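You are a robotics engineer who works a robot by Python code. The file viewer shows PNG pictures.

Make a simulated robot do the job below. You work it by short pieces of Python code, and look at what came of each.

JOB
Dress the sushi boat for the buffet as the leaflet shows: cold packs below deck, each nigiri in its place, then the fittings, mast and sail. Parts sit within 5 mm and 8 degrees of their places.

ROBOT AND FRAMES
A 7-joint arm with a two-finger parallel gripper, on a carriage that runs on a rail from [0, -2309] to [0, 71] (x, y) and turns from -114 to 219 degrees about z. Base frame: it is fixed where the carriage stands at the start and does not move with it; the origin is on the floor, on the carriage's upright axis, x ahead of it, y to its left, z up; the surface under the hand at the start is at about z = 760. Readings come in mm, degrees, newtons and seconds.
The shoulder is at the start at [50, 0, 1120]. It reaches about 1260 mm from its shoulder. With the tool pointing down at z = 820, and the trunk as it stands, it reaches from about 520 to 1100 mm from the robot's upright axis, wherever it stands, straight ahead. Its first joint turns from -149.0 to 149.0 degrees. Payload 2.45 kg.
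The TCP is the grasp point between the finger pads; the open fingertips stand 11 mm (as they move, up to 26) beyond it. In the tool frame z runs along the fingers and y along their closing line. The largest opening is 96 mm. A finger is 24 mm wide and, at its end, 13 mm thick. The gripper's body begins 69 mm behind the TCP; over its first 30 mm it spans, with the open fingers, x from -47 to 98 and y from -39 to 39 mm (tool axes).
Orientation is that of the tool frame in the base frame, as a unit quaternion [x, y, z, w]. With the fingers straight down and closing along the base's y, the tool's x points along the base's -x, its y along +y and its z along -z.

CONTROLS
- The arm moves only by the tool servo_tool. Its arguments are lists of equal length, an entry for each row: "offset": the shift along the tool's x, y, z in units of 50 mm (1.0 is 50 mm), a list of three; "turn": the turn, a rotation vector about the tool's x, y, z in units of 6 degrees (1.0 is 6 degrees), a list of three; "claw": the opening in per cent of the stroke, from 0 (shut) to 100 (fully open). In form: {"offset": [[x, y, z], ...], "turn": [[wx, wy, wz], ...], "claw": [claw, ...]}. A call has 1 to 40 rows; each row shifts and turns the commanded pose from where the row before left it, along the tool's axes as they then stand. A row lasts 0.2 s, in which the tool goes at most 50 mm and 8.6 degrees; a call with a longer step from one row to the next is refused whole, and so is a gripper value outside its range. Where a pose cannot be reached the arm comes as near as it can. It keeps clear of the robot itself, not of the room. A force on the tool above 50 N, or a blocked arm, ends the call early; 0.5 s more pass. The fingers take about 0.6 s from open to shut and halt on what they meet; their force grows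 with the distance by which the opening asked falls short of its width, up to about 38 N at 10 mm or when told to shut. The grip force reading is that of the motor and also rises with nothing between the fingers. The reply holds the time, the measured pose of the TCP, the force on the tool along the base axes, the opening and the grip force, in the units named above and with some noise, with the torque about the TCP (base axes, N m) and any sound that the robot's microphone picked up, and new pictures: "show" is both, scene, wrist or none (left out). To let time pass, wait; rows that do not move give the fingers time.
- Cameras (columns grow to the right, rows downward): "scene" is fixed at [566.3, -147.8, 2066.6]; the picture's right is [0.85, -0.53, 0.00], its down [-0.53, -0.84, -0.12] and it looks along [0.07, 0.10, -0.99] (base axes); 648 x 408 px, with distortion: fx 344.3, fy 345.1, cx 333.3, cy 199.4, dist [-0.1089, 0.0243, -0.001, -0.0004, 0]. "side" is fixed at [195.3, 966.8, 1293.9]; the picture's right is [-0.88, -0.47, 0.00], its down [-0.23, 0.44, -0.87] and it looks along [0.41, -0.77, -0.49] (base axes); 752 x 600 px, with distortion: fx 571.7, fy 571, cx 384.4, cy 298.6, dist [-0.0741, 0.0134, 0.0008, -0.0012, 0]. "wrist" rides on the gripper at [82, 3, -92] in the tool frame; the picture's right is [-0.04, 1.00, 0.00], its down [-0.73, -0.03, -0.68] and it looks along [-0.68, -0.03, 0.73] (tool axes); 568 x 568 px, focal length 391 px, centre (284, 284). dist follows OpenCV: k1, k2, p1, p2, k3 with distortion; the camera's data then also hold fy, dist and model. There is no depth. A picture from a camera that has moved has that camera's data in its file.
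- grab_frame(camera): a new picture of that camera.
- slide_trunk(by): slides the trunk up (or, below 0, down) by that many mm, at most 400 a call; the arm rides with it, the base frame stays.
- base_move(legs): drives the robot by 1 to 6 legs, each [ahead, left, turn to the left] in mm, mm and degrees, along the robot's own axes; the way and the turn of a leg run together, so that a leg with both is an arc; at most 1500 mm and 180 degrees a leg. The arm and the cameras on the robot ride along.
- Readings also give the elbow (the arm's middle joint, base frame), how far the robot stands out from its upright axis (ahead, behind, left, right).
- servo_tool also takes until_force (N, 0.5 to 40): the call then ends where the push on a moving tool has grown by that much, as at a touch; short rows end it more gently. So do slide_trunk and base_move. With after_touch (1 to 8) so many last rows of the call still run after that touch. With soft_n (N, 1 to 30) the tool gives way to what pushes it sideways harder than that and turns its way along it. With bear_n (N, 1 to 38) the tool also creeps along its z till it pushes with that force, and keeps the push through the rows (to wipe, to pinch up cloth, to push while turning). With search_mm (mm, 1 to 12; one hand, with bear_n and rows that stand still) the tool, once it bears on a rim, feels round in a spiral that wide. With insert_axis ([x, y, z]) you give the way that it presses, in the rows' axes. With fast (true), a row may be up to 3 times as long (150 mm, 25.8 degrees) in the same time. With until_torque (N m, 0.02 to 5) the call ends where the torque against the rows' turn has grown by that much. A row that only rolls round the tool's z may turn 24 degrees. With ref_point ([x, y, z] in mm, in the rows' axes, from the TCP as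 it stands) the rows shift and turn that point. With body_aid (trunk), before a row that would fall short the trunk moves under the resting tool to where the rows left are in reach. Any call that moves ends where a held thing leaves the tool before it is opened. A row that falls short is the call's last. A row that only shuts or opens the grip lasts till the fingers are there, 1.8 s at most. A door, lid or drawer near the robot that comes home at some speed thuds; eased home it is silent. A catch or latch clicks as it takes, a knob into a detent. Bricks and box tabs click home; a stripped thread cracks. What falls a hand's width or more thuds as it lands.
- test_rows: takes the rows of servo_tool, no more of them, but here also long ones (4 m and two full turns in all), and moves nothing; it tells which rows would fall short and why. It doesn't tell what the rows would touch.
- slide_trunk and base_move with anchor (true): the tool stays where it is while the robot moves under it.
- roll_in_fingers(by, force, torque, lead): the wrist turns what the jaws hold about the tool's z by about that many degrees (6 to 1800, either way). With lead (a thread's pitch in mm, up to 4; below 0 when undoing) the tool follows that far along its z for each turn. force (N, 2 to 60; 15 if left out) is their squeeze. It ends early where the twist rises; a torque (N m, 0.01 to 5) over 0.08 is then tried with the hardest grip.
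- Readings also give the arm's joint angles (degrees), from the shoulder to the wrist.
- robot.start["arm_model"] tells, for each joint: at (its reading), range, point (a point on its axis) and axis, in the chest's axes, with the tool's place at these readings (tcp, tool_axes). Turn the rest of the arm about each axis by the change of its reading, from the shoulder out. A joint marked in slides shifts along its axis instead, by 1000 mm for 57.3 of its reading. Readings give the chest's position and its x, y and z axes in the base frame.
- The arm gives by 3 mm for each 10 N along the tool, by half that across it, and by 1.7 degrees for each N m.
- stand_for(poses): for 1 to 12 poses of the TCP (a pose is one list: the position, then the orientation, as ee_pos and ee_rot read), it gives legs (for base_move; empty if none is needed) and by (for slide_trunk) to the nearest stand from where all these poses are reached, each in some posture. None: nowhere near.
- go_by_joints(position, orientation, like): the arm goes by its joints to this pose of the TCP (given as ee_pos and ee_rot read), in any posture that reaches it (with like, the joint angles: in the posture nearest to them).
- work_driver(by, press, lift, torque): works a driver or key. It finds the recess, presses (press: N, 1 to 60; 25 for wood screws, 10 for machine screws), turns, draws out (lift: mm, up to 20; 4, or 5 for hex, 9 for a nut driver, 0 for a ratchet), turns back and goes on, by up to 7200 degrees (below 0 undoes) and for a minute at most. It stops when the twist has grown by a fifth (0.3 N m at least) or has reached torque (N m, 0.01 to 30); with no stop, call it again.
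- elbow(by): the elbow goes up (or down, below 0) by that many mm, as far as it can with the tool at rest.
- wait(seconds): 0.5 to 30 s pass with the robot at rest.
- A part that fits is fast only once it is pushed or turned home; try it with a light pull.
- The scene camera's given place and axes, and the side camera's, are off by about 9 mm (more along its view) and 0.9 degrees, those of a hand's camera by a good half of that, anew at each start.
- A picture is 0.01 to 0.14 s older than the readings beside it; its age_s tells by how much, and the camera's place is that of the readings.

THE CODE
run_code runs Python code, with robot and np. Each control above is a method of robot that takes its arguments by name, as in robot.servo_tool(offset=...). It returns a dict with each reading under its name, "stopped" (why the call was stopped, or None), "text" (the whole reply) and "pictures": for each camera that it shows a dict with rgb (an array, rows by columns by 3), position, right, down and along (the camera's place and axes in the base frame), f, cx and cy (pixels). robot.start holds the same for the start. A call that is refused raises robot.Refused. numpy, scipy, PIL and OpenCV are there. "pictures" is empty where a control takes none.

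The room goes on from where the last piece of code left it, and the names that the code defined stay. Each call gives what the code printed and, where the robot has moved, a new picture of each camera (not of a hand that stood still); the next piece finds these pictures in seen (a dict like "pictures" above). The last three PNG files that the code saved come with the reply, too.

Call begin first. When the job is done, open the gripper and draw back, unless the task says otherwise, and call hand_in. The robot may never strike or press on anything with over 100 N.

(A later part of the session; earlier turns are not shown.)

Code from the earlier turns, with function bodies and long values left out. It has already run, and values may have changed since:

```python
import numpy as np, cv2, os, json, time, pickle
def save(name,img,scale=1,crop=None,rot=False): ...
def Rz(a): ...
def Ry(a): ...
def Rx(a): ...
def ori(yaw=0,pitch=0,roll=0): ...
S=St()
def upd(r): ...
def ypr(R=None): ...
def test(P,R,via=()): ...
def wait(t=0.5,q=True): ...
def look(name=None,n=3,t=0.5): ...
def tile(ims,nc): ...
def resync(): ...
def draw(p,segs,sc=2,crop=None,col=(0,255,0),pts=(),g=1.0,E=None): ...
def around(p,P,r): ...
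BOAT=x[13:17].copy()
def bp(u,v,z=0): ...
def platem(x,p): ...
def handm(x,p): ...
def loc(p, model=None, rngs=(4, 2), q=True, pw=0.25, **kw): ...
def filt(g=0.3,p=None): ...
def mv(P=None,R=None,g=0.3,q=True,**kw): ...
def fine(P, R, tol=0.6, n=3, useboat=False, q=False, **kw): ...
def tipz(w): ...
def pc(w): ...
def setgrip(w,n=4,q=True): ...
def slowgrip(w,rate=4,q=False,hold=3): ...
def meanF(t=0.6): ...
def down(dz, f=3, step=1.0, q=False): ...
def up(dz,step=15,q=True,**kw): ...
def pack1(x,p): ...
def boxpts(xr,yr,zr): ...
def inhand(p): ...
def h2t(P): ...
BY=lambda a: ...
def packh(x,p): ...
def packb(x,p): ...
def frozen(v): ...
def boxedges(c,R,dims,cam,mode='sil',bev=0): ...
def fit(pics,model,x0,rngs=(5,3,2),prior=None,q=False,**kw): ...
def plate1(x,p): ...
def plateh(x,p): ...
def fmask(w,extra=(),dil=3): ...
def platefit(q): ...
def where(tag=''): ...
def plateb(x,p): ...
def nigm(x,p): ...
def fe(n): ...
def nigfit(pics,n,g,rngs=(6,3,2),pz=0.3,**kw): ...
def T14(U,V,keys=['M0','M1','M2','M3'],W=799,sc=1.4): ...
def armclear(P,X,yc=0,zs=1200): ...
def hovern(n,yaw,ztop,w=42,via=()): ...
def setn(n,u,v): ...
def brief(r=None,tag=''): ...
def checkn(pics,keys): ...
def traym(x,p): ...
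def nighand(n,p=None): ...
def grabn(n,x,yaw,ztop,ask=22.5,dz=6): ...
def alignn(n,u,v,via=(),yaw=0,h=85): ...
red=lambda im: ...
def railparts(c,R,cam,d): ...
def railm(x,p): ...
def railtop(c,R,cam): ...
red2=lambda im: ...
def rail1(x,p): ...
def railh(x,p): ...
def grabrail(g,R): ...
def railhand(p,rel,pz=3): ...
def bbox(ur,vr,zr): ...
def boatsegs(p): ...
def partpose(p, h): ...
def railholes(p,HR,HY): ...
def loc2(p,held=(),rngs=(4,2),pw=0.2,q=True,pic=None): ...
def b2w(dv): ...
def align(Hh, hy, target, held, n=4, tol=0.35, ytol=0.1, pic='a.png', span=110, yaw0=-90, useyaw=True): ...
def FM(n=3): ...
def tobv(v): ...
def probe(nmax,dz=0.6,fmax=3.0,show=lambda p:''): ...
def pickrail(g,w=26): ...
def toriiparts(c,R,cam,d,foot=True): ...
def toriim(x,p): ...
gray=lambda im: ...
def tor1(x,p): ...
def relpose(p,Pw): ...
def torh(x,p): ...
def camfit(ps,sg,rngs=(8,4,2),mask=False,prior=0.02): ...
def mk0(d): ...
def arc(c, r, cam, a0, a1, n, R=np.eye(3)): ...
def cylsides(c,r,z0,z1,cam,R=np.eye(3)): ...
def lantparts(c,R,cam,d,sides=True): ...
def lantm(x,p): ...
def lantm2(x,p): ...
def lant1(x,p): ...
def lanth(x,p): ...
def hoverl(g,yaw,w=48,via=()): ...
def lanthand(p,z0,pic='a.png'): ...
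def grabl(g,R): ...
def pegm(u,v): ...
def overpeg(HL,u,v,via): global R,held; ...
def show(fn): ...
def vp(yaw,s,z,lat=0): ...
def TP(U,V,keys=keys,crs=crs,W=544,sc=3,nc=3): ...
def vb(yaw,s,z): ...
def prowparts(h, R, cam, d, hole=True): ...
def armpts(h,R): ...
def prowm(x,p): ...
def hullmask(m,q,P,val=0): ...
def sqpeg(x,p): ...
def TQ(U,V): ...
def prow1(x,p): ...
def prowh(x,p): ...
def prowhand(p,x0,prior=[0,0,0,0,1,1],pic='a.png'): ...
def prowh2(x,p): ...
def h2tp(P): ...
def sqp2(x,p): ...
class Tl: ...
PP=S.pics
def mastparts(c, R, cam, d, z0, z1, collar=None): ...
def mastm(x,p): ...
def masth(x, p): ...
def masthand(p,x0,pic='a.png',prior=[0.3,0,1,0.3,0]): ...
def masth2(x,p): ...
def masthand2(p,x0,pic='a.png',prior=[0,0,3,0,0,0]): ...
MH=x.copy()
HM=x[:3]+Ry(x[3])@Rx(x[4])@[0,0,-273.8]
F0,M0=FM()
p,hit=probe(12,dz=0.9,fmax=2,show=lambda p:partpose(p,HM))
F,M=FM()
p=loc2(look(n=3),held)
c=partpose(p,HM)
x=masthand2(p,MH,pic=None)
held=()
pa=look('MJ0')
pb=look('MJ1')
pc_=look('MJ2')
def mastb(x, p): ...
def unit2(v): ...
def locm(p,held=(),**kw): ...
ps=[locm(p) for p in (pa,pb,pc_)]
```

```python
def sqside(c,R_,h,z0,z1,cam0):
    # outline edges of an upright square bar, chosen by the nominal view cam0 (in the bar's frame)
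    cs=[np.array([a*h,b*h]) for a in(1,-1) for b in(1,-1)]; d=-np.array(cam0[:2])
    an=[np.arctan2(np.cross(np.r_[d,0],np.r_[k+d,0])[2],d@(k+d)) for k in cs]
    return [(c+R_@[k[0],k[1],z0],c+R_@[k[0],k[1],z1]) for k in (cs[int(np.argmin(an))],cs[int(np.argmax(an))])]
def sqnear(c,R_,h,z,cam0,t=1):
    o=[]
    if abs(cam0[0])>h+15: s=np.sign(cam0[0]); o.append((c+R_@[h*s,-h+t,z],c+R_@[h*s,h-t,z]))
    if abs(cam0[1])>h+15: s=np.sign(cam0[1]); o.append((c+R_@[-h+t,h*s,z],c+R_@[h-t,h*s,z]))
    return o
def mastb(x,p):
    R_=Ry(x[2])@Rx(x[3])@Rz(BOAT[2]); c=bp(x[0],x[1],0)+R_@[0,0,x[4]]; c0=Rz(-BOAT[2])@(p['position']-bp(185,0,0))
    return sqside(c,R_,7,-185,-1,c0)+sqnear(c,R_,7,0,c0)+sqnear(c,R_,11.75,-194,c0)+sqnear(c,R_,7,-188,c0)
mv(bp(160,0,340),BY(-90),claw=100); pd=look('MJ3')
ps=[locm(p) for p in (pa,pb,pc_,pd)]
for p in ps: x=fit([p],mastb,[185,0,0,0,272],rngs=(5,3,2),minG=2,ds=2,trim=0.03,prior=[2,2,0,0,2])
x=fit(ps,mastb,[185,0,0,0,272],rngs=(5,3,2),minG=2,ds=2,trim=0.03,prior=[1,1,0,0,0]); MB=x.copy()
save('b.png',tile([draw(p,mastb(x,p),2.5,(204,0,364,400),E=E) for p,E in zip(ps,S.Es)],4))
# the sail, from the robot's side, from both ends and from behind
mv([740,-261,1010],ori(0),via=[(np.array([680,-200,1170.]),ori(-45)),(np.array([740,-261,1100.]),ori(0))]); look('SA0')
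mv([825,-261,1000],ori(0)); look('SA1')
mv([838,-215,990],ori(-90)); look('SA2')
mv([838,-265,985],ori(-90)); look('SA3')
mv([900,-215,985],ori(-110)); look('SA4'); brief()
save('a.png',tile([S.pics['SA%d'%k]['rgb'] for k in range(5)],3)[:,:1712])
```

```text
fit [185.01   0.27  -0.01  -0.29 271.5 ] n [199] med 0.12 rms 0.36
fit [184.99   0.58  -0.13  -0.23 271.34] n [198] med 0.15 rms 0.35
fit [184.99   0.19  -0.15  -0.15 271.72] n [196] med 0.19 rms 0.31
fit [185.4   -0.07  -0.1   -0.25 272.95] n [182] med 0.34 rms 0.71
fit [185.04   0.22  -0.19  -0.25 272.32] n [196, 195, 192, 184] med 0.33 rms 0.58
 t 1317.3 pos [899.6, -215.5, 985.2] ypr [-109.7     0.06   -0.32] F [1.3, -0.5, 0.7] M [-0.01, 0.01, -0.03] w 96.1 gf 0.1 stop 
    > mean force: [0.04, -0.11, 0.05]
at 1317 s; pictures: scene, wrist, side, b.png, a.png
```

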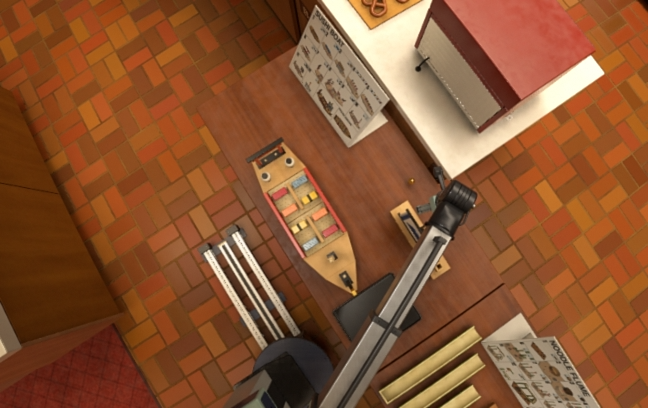

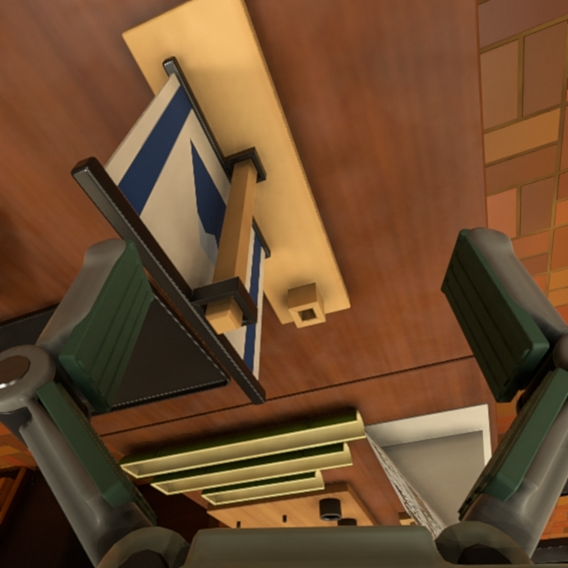

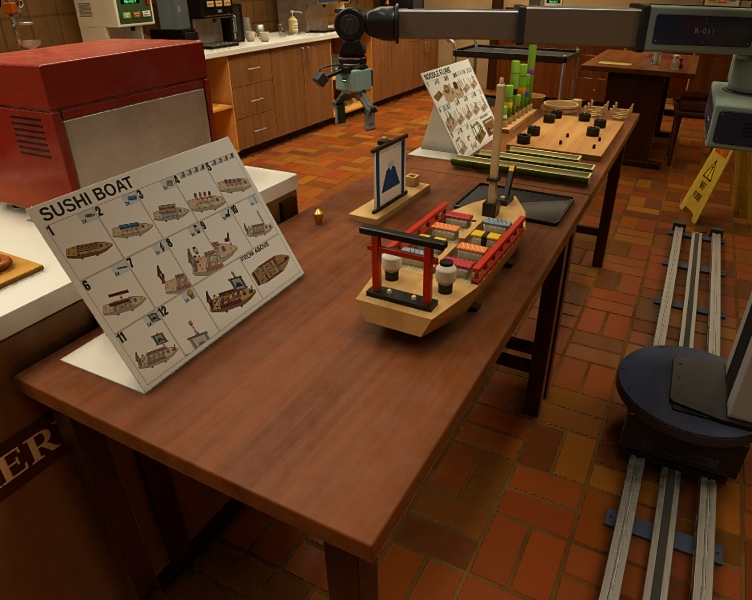

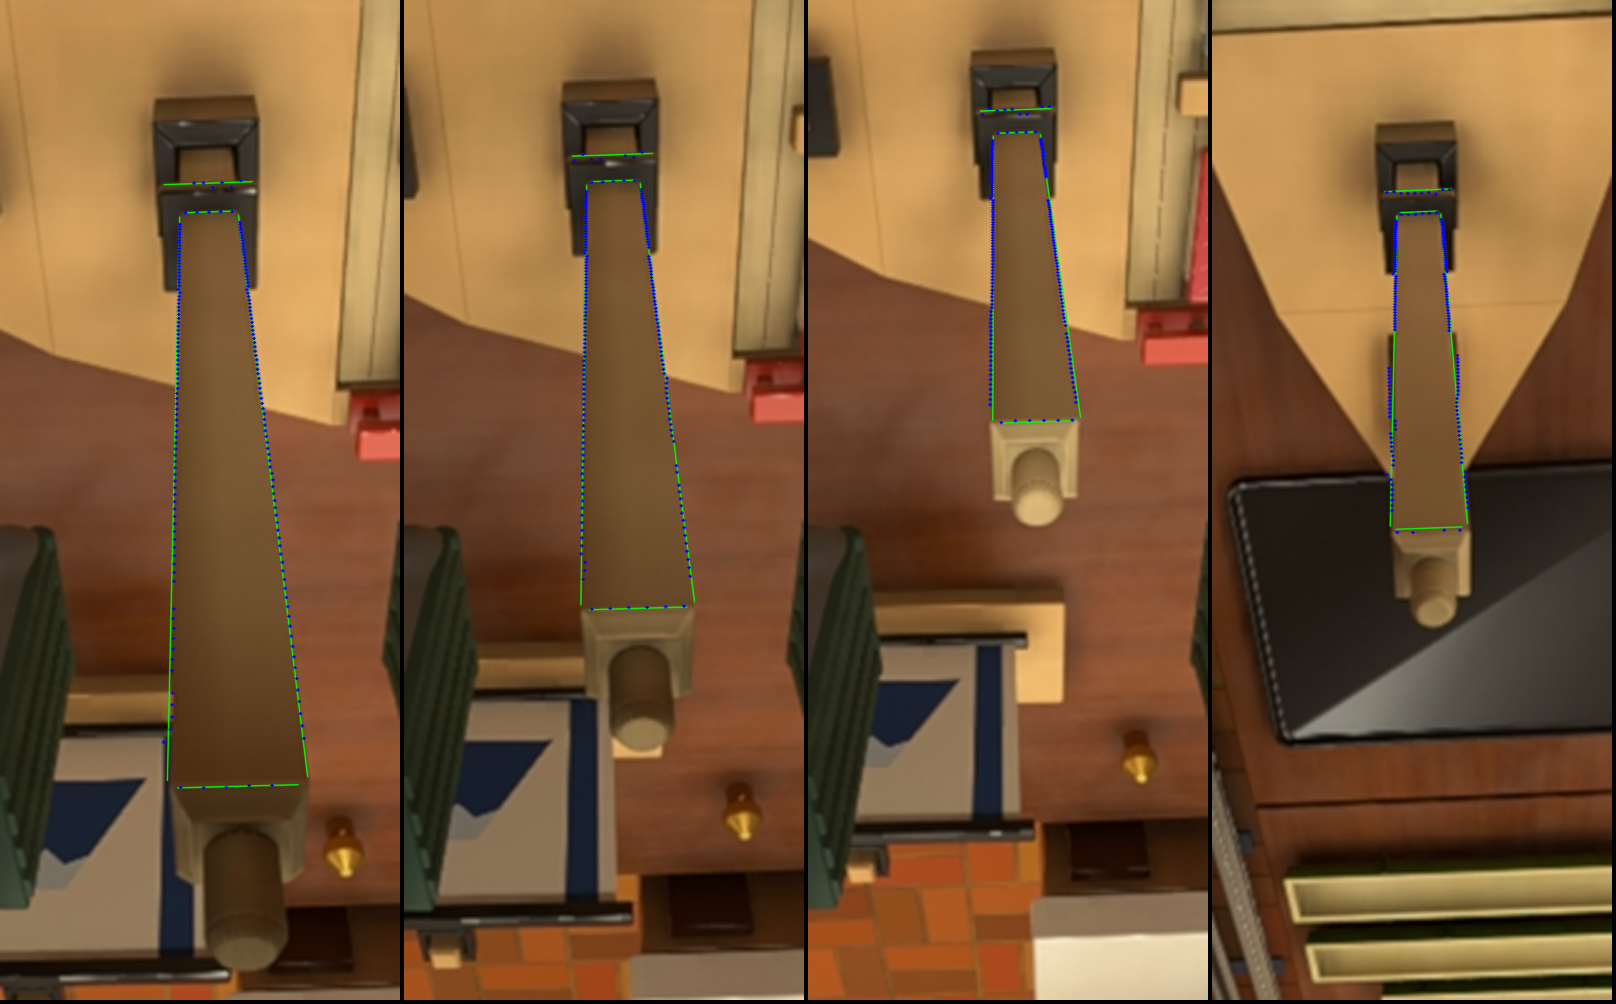

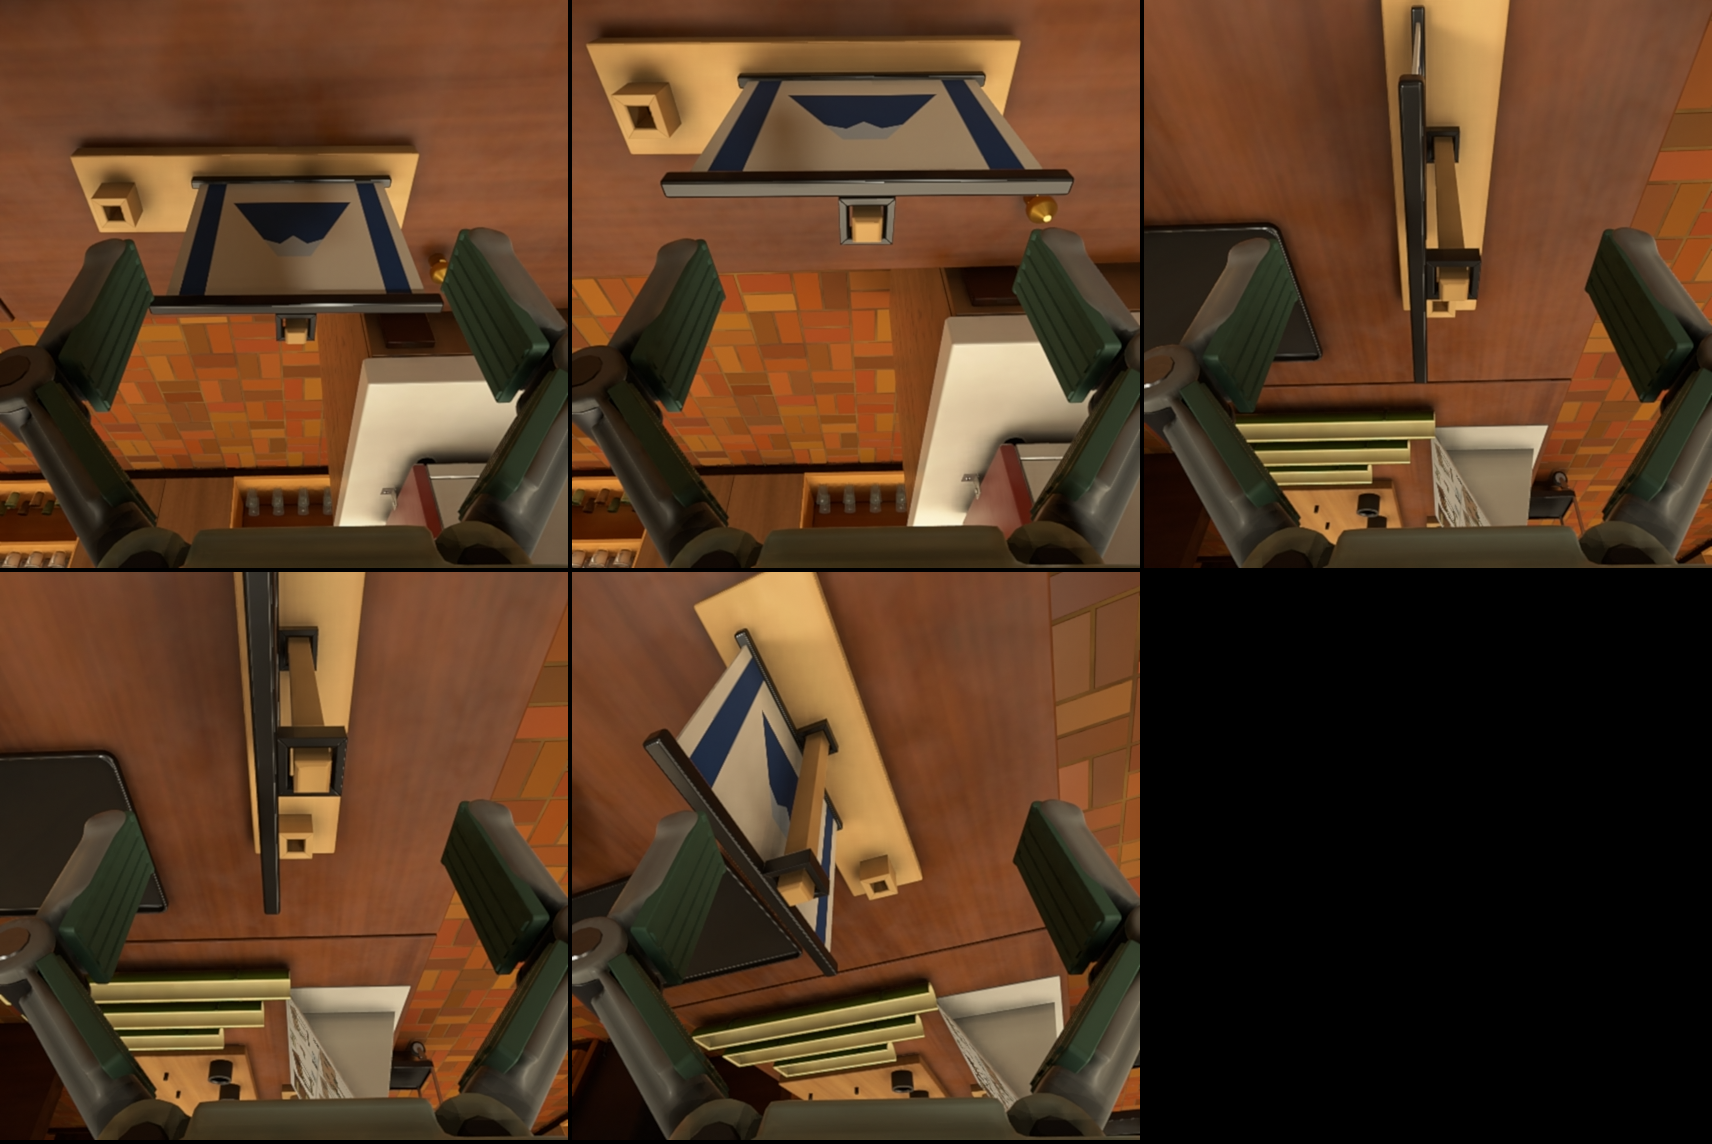

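```python
t1=Tl([(PP[k],[842,-261,932]) for k in ['SA1','SA2','SA3','SA4','M3','M2']],6,45,3,'a.png',g=0.55)
t2=Tl([(PP[k],[842,-261,783]) for k in ['SA2','SA3','SA4','M3']]+[(PP['SA2'],[827,-175,932]),(PP['SA4'],[827,-175,932])],9,30,3,'b.png',g=0.55)
t3=Tl([(PP[k],[827,-175,932]) for k in ['SA0','SA1']]+[(PP['SA1'],[827,-180,783])]+[(PP[k],[827,-347,932]) for k in ['SA0','SA1','SA4']],9,30,3,'c.png',g=0.55)
print(t1.cr,t2.cr,t3.cr)
```

```text
[(249, 164, 339, 254), (256, 227, 346, 317), (255, 142, 345, 232), (173, 260, 263, 350), (0, 100, 90, 190), (234, 239, 324, 329)] [(263, 114, 323, 174), (262, 45, 322, 105), (211, 138, 271, 198), (95, 30, 155, 90), (225, 50, 285, 110), (45, 138, 105, 198)] [(407, 267, 467, 327), (464, 142, 524, 202), (373, 43, 433, 103), (121, 274, 181, 334), (66, 155, 126, 215), (230, 366, 290, 426)]
at 1317 s; pictures: a.png, b.png, c.png
```

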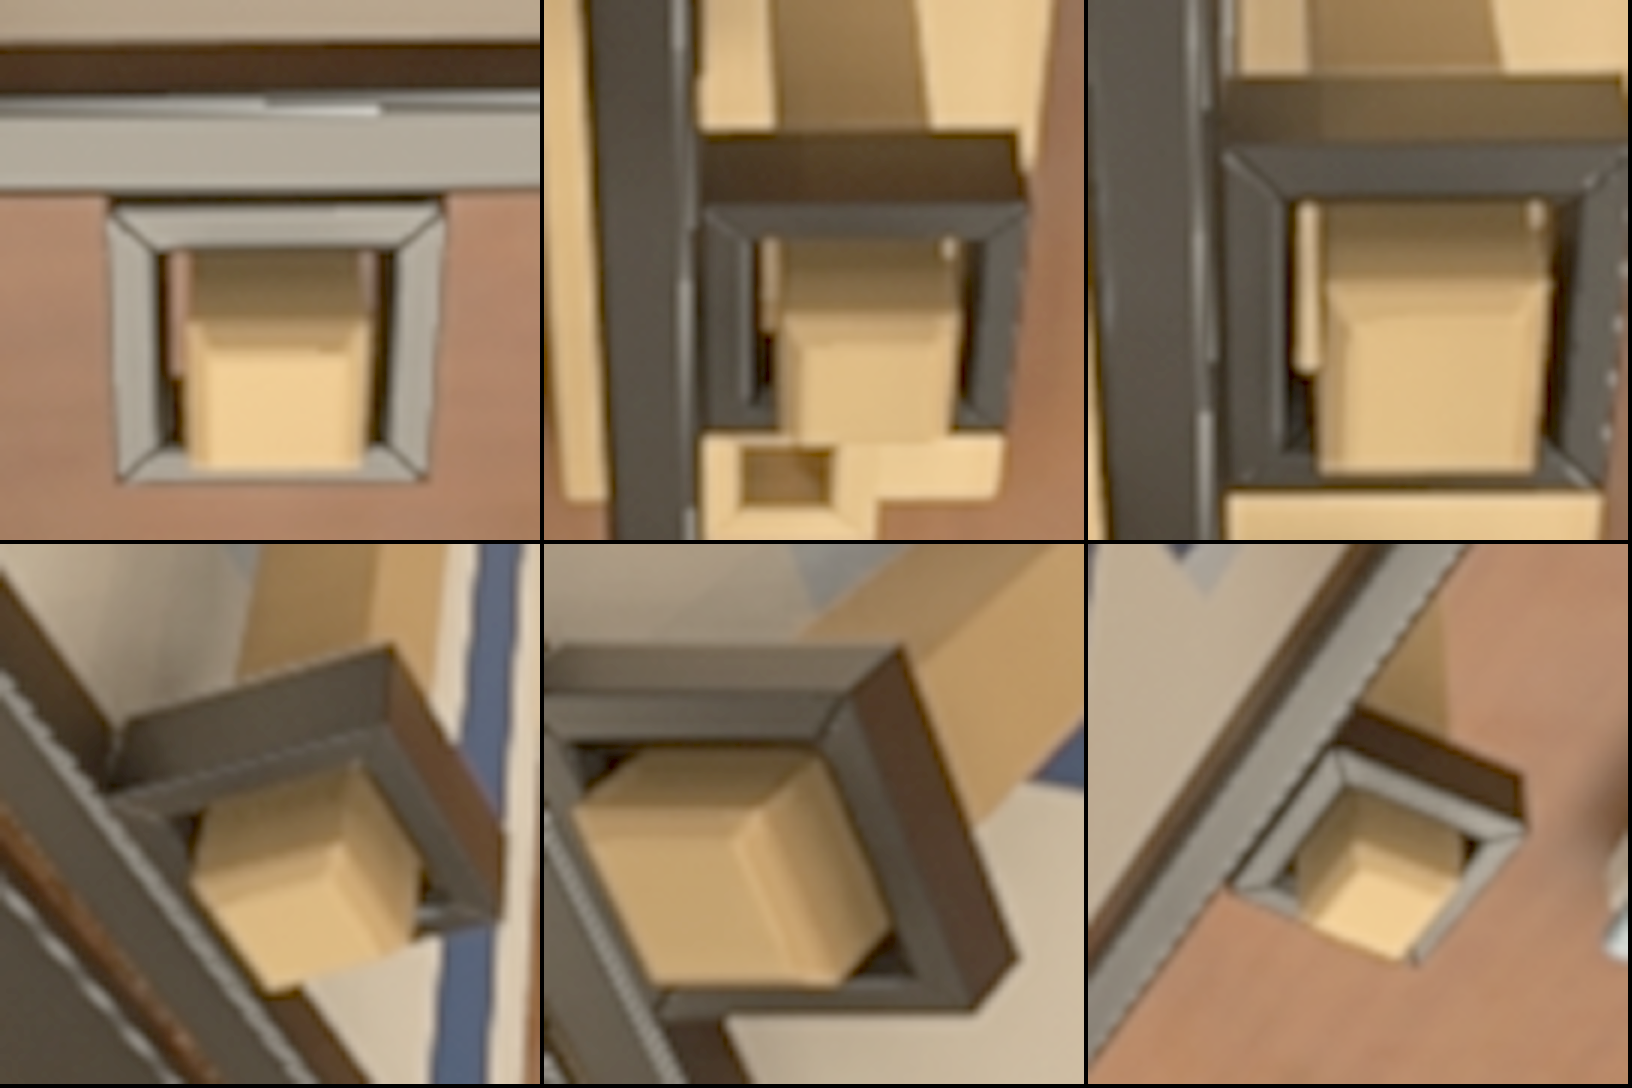

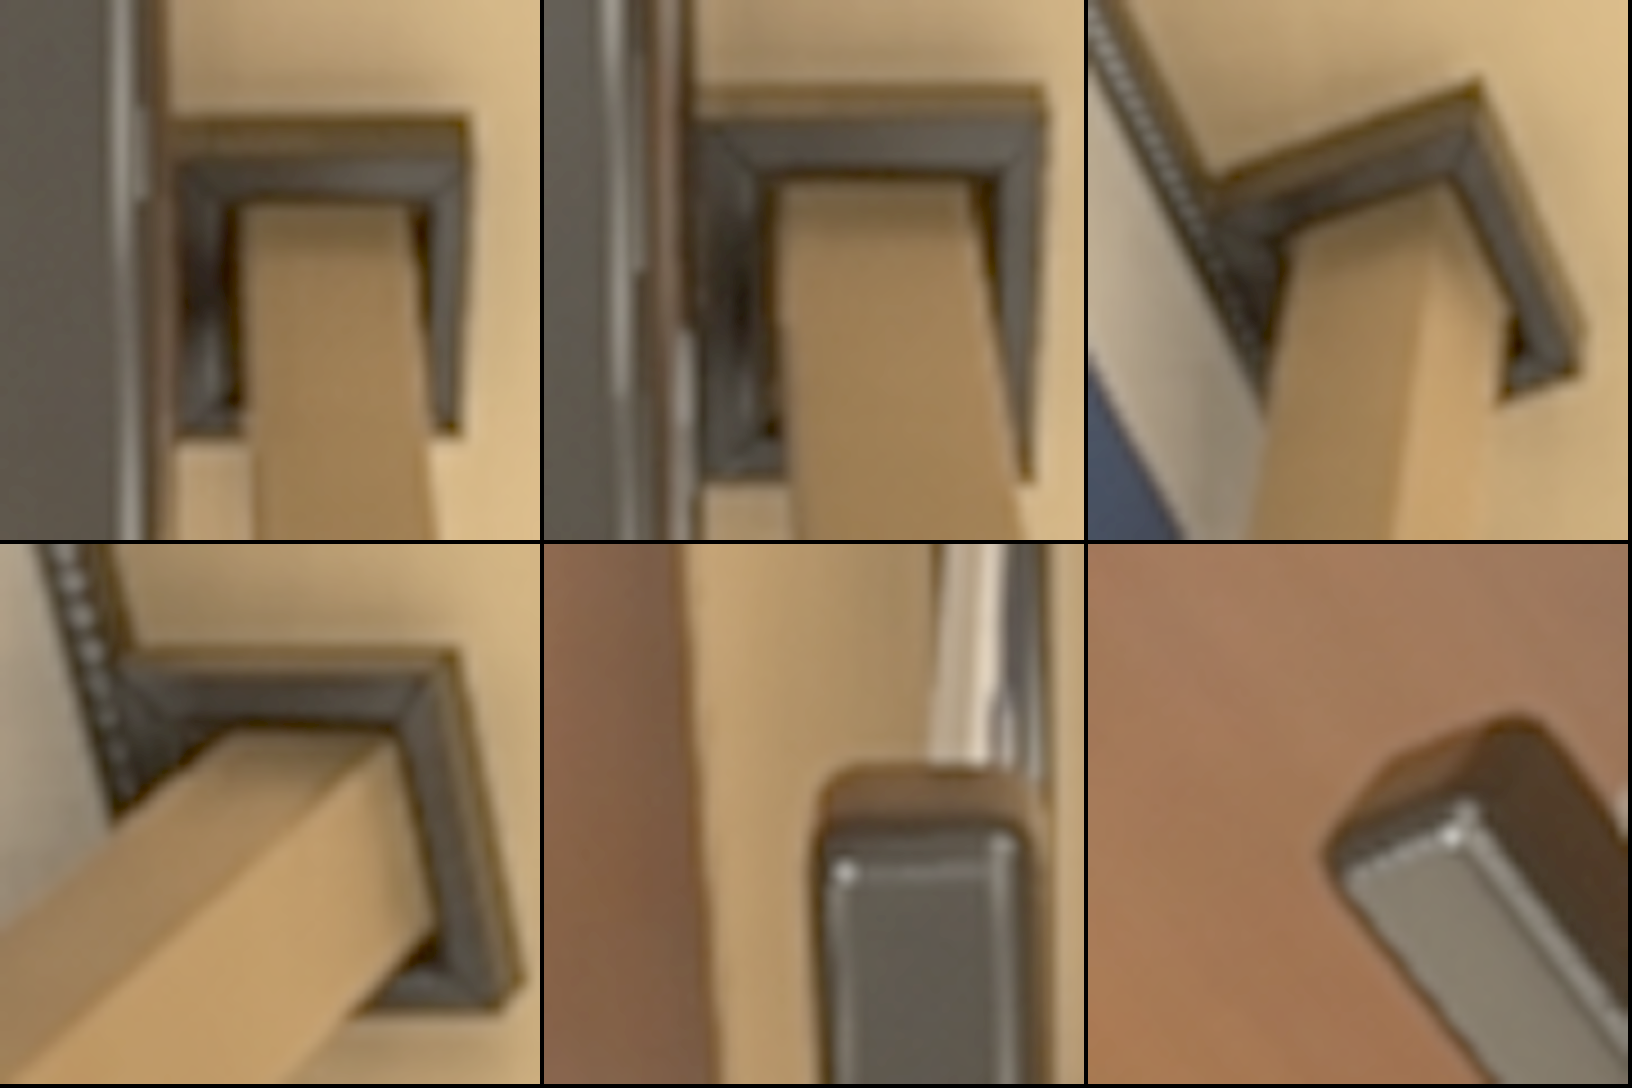

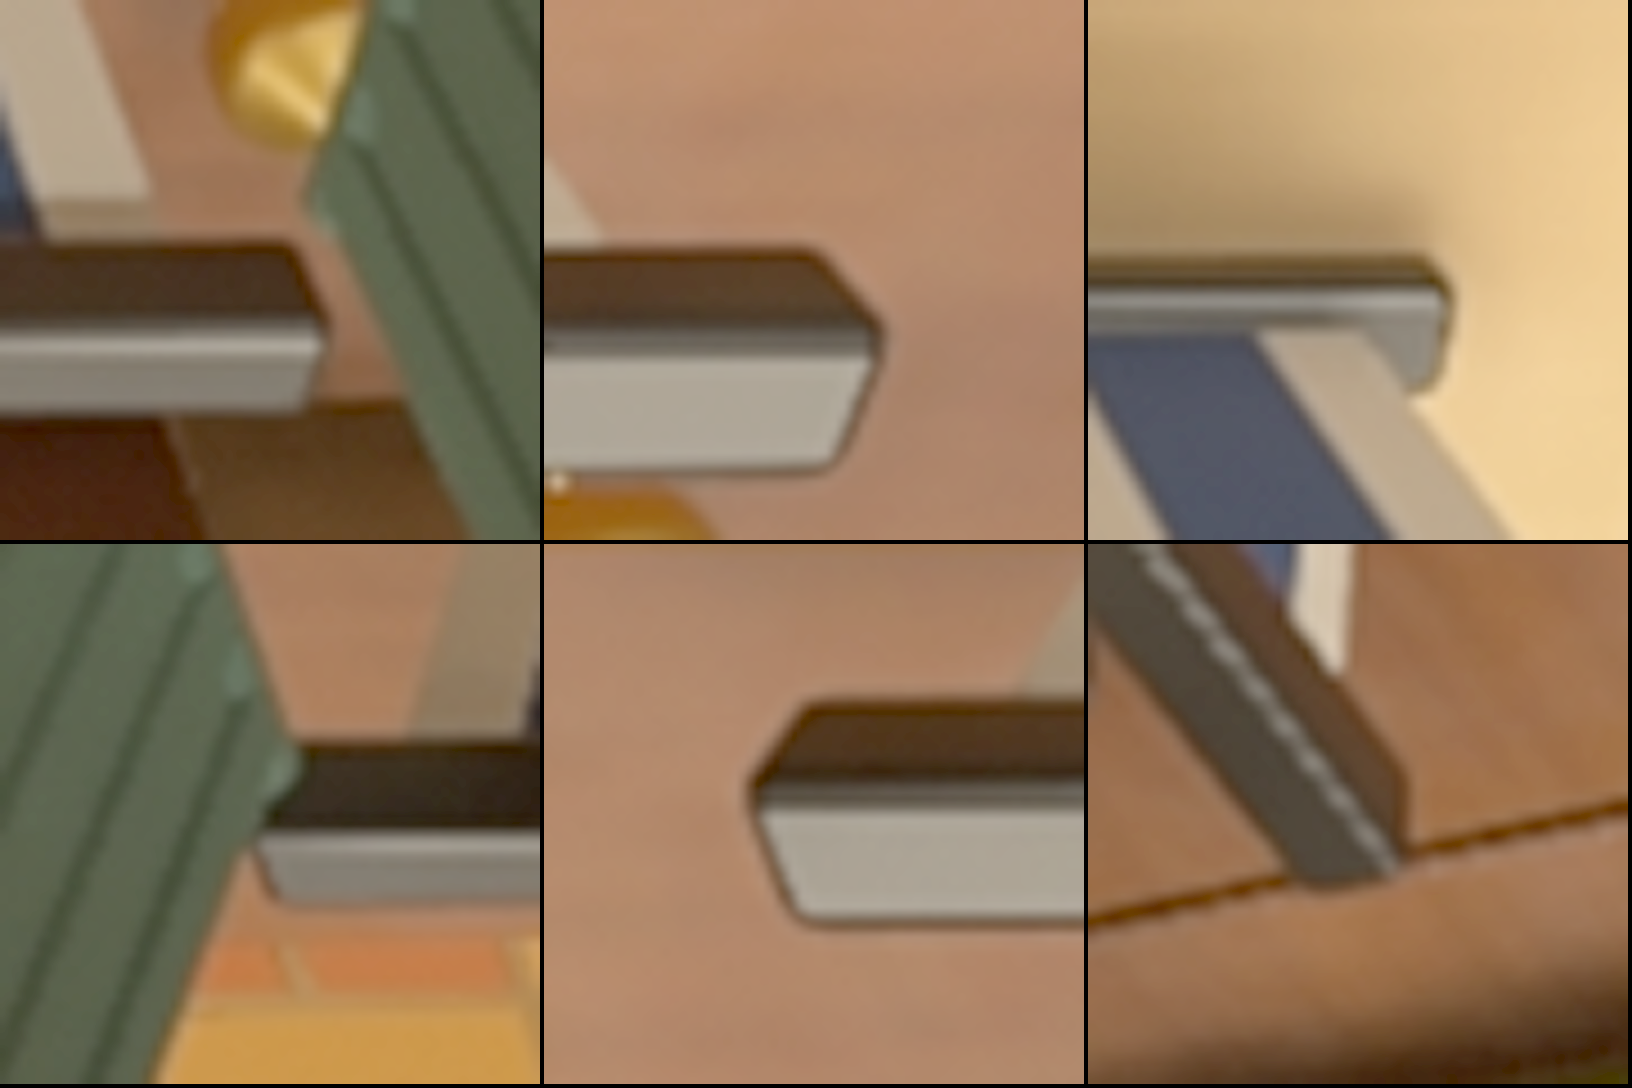

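```python
o=t1.tri({'out++top':[(428,482),(1028,205),(1630,148),(385,725),(850,692),(1526,830)],
 'out+-top':[(120,484),(1005,433),(1602,490),(497,920),(975,1010),(1416,965)],
 'out-+top':[(447,203),(703,205),(1224,152),(112,800),(1338,748)],
 'out++bot':[(1018,130),(1620,73),(392,645),(902,645),(1520,775)],
 'in++':[(388,445),(982,238),(1582,197),(365,758),(820,742),(1485,837)],
 'in-+':[(398,248),(753,238),(1287,200),(1345,787)],
 'post++':[(962,312),(1552,280),(340,840),(765,815)],
 'post-+':[(370,315),(785,315),(1325,285),(192,878),(575,808)]})
o=t2.tri({'b out++top':[(470,160),(1048,120),(1470,118),(440,672)],'b out++bot':[(468,117),(1044,88),(1480,77),(455,652)],'b out+-top':[(460,436),(1035,485),(1580,375),(500,1012)],'b in++':[(428,203),(1000,178),(1448,178),(398,728)]})
def sailparts(c,R,cam,d,c0=None,parts='yrbs'):
    # c: axis of the rings at the sail's foot; d: yard x, yard half length, yard z, yard thick, yard height, ring outer, ring top z, ring height, boom half length, boom thick, boom height, low ring height
    yx,yl,yz,yt,yh,ro,rz,rh,bl,bt,bh,lh=d
    sg=[]
    if 'y' in parts: sg+=boxedges(c+R@[yx,0,yz],R,[yt,2*yl,yh],cam,bev=1.2)
    if 'r' in parts: sg+=[s for s in boxedges(c+R@[0,0,rz-rh/2],R,[ro,ro,rh],cam)]
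    if 'b' in parts: sg+=boxedges(c+R@[yx,0,bh/2],R,[bt,2*bl,bh],cam,bev=1.2)
    if 's' in parts: sg+=[s for s in boxedges(c+R@[0,0,lh/2],R,[ro,ro,lh],cam)]
    return sg
SD=np.array([-16.5,86,153,8,10,25,157,8,80,8,8,8.])
def sailm(x,p): return sailparts(np.array([x[0],x[1],776.]),Rz(x[2])@Ry(x[3])@Rx(x[4]),p['position'],x[5:])
sk=['SA0','SA1','SA2','SA3','SA4']
x0=np.r_[843.5,-261,-1,0,0,SD]
save('a.png',tile([draw(PP[k],sailm(x0,PP[k]),1) for k in sk],3)[:,:1712])
```

```text
out++top [ 857.72 -249.86  937.16] 1.72
out+-top [ 857.12 -273.96  937.35] 1.57
out-+top [ 833.38 -249.13  937.08] 1.6
out++bot [ 857.63 -250.4   927.12] 1.21
in++ [ 854.46 -253.07  936.94] 1.69
in-+ [ 836.62 -252.38  937.68] 1.61
post++ [ 852.4  -255.46  942.97] 1.41
post-+ [ 839.18 -254.84  943.04] 1.37
b out++top [ 857.77 -250.4   785.6 ] 0.98
b out++bot [ 857.93 -249.93  778.9 ] 0.51
b out+-top [ 857.24 -274.2   787.46] 0.68
b in++ [ 854.24 -253.55  787.46] 0.77
at 1317 s; pictures: a.png
```

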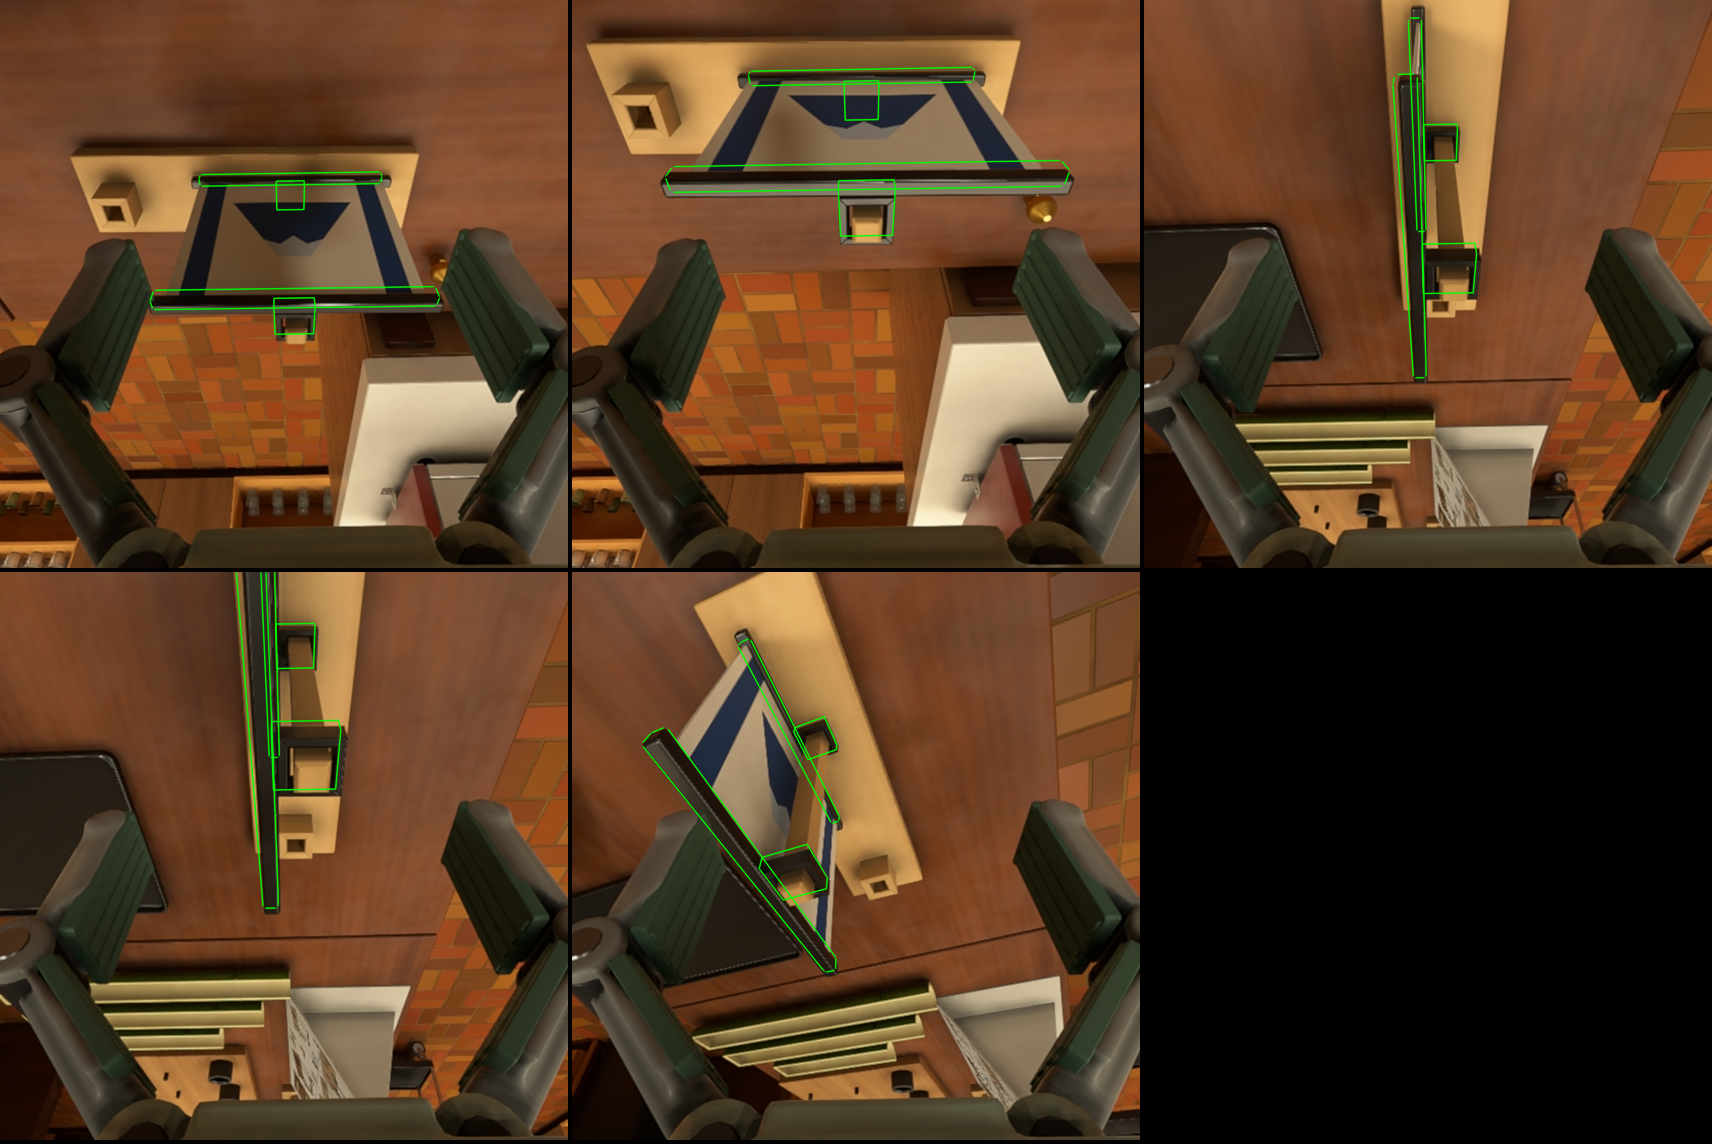

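```python
def sailm(x,p): return sailparts(np.array([x[0],x[1],777.]),Rz(x[2])@Ry(x[3])@Rx(x[4]),p['position'],x[5:],parts=p['parts'])
for k,pt in zip(sk,['y','y','yrs','yrs','yrbs']): PP[k]['parts']=pt; PP[k]['mask']=fmask(96)
SD=np.array([-16.1,86,155,8,10,24.2,160,10,86,8,10,10.])
x=fit([PP[k] for k in sk],sailm,np.r_[845.3,-261.7,-1.5,0,0,SD],rngs=(4,2),minG=4,ds=2,trim=0.1,prior=[0,0,0,0,0,0,0,0,0,0,0,1,1,0,1,1,1])
SX=x.copy()
save('a.png',tile([draw(PP[k],sailm(x,PP[k]),2,(84,0,354,420),E=E) for k,E in zip(sk[2:],S.Es[2:])],3))
mv([840,-120,1060],ori(-90),via=[(S.cp+[0,0,60],S.cR)])
r=upd(robot.base_move(legs=[[0,-170,0]])); brief(r); wait(0.5); resync(); print(r['robot x, y, heading'],r['chest position'],S.cp,ypr(S.cR))
print(test(bp(213,-16,460),BY(-90),via=[(np.array([829,-290,1130.]),ori(-90)),(np.array([700,-250,1290.]),ori(-90))]))
```

```text
fit [ 845.02 -262.37   -1.52   -0.04   -0.2   -16.46   87.24  155.39    8.43    8.4    25.45  159.96    8.72   86.32    6.77   10.16    8.63] n [168, 175, 271, 249, 281] med 0.34 rms 0.66
 t 1321.3 pos [838.8, -290.0, 1060.8] ypr [-90.16   0.08  -0.08] F [0.1, 0.6, -0.1] M [0.0, -0.01, -0.02] w 96.1 gf 0.0 stop 
[3.2, -779.7, 1.3] [-1.2, -778.7, 1201.3] [ 839.68 -290.81 1061.74] [-90.25   0.03  -0.11]
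every row is in reach
at 1322 s; pictures: scene, wrist, side, a.png
```

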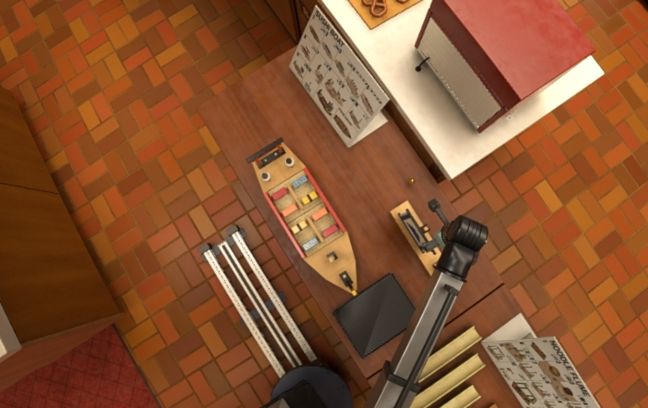

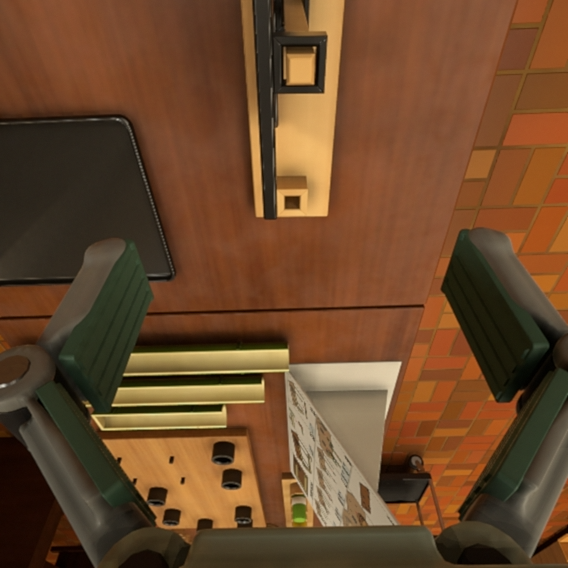

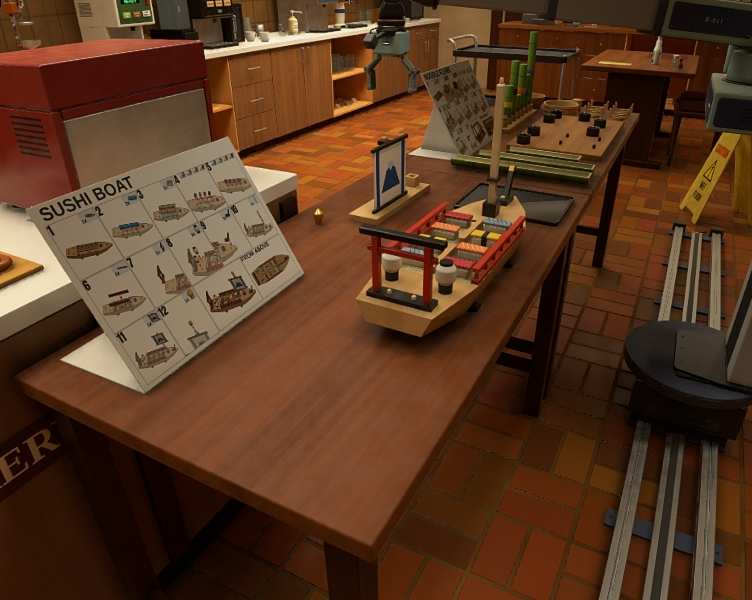

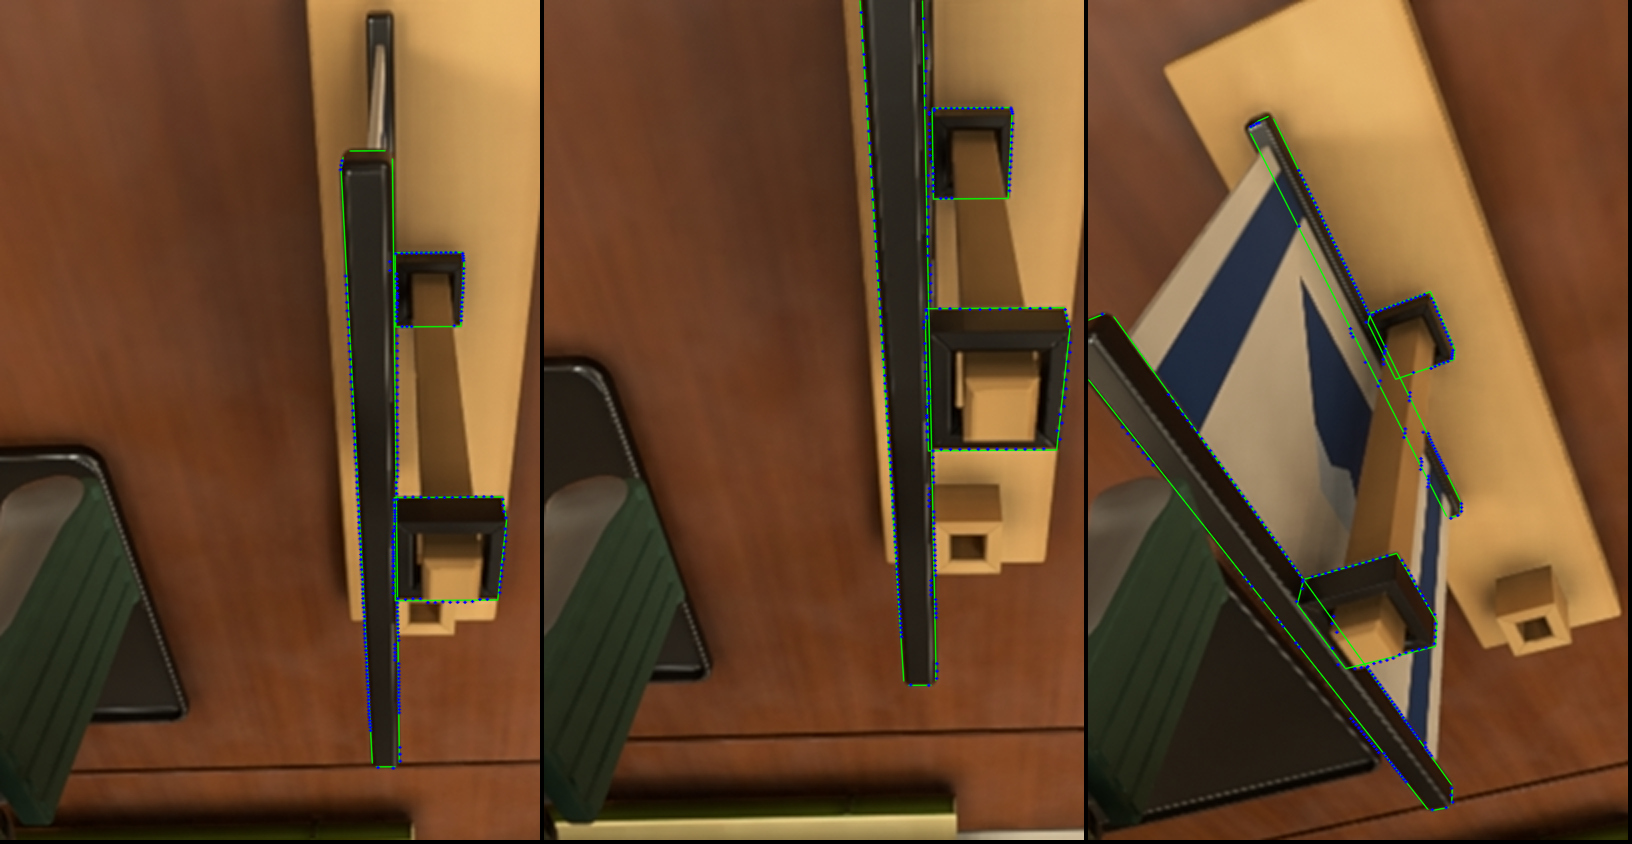

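```python
R=ori(-91.5); SC=np.array([845.1,-262.1,777.]); G=SC+Rz(-1.5)@[-16.4,-29,167]
mv(G+[0,0,70],R,claw=pc(32)); p=fine(G+[0,0,32],R,n=2,step=10,tol=0.8)
RO=24.9; RI=17.6
def ringsegs(c,R_,z0,z1,inner=True,far=True):
    # in the hand's frame: x ahead (the camera looks along +x), y toward the side away from the yard is -y or +y by S.sy
    h=RO/2; i=RI/2; s=S.sy; P=lambda x,y,z:c+R_@[x,y*s,z]
    sg=[(P(-h,-h+2,z0),P(-h,h,z0)),(P(-h,h,z1),P(h,h,z1))]
    if far: sg.append((P(h,-h+2,z1),P(h,h,z1)))
    if inner: sg.append((P(-i,-i,z1),P(-i,i,z1)))
    return sg
def sailh(x,p):
    # x: top ring's centre (top face) in the hand, yaw, pitch, roll
    R_=Rz(x[3])@Ry(x[4])@Rx(x[5]); c=np.array(x[:3]); s=S.sy
    sg=ringsegs(c,R_,-9.5,0)+ringsegs(c,R_,-159.5,-150,far=S.far)
    sg+=[(c+R_@[-86,(-16.4-4)*s,-1.2],c+R_@[86,(-16.4-4)*s,-1.2]),(c+R_@[15,(-16.4+4)*s,-1.2],c+R_@[86,(-16.4+4)*s,-1.2]),(c+R_@[86.5,(-16.4-3)*s,-.5],c+R_@[86.5,(-16.4+3)*s,-.5])]
    return sg
r0=relpose(p,SC+[0,0,160]); print(r0); S.sy=np.sign(r0[1]); S.far=False
def sailhand(p,x0,pic='a.png',prior=[0,0,0.5,0.5,0.3,0.3],rngs=(5,3,2),extra=None):
    q=inhand(p); q['mask']=fmask(p['w'],dil=1)
    if extra is not None: extra(q)
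    x=fit([q],sailh,x0,rngs=rngs,minG=4,ds=1.5,trim=0.08,prior=prior)
    if pic: save(pic,draw(q,sailh(x,q),3.5,(204,0,424,440),E=S.Es[0],g=0.7))
    return x
x=sailhand(p,np.r_[r0,0,0,0])
```

```text
fine err [ 0.09  1.4  -0.1 ] [ 0.23 -0.06  0.23] tries 2
[-27.38  16.42 -39.03]
fit [-29.49  15.94 -35.75  -0.12  -0.6    0.11] n [211] med 0.23 rms 0.75
at 1328 s; pictures: scene, wrist, side, a.png
```

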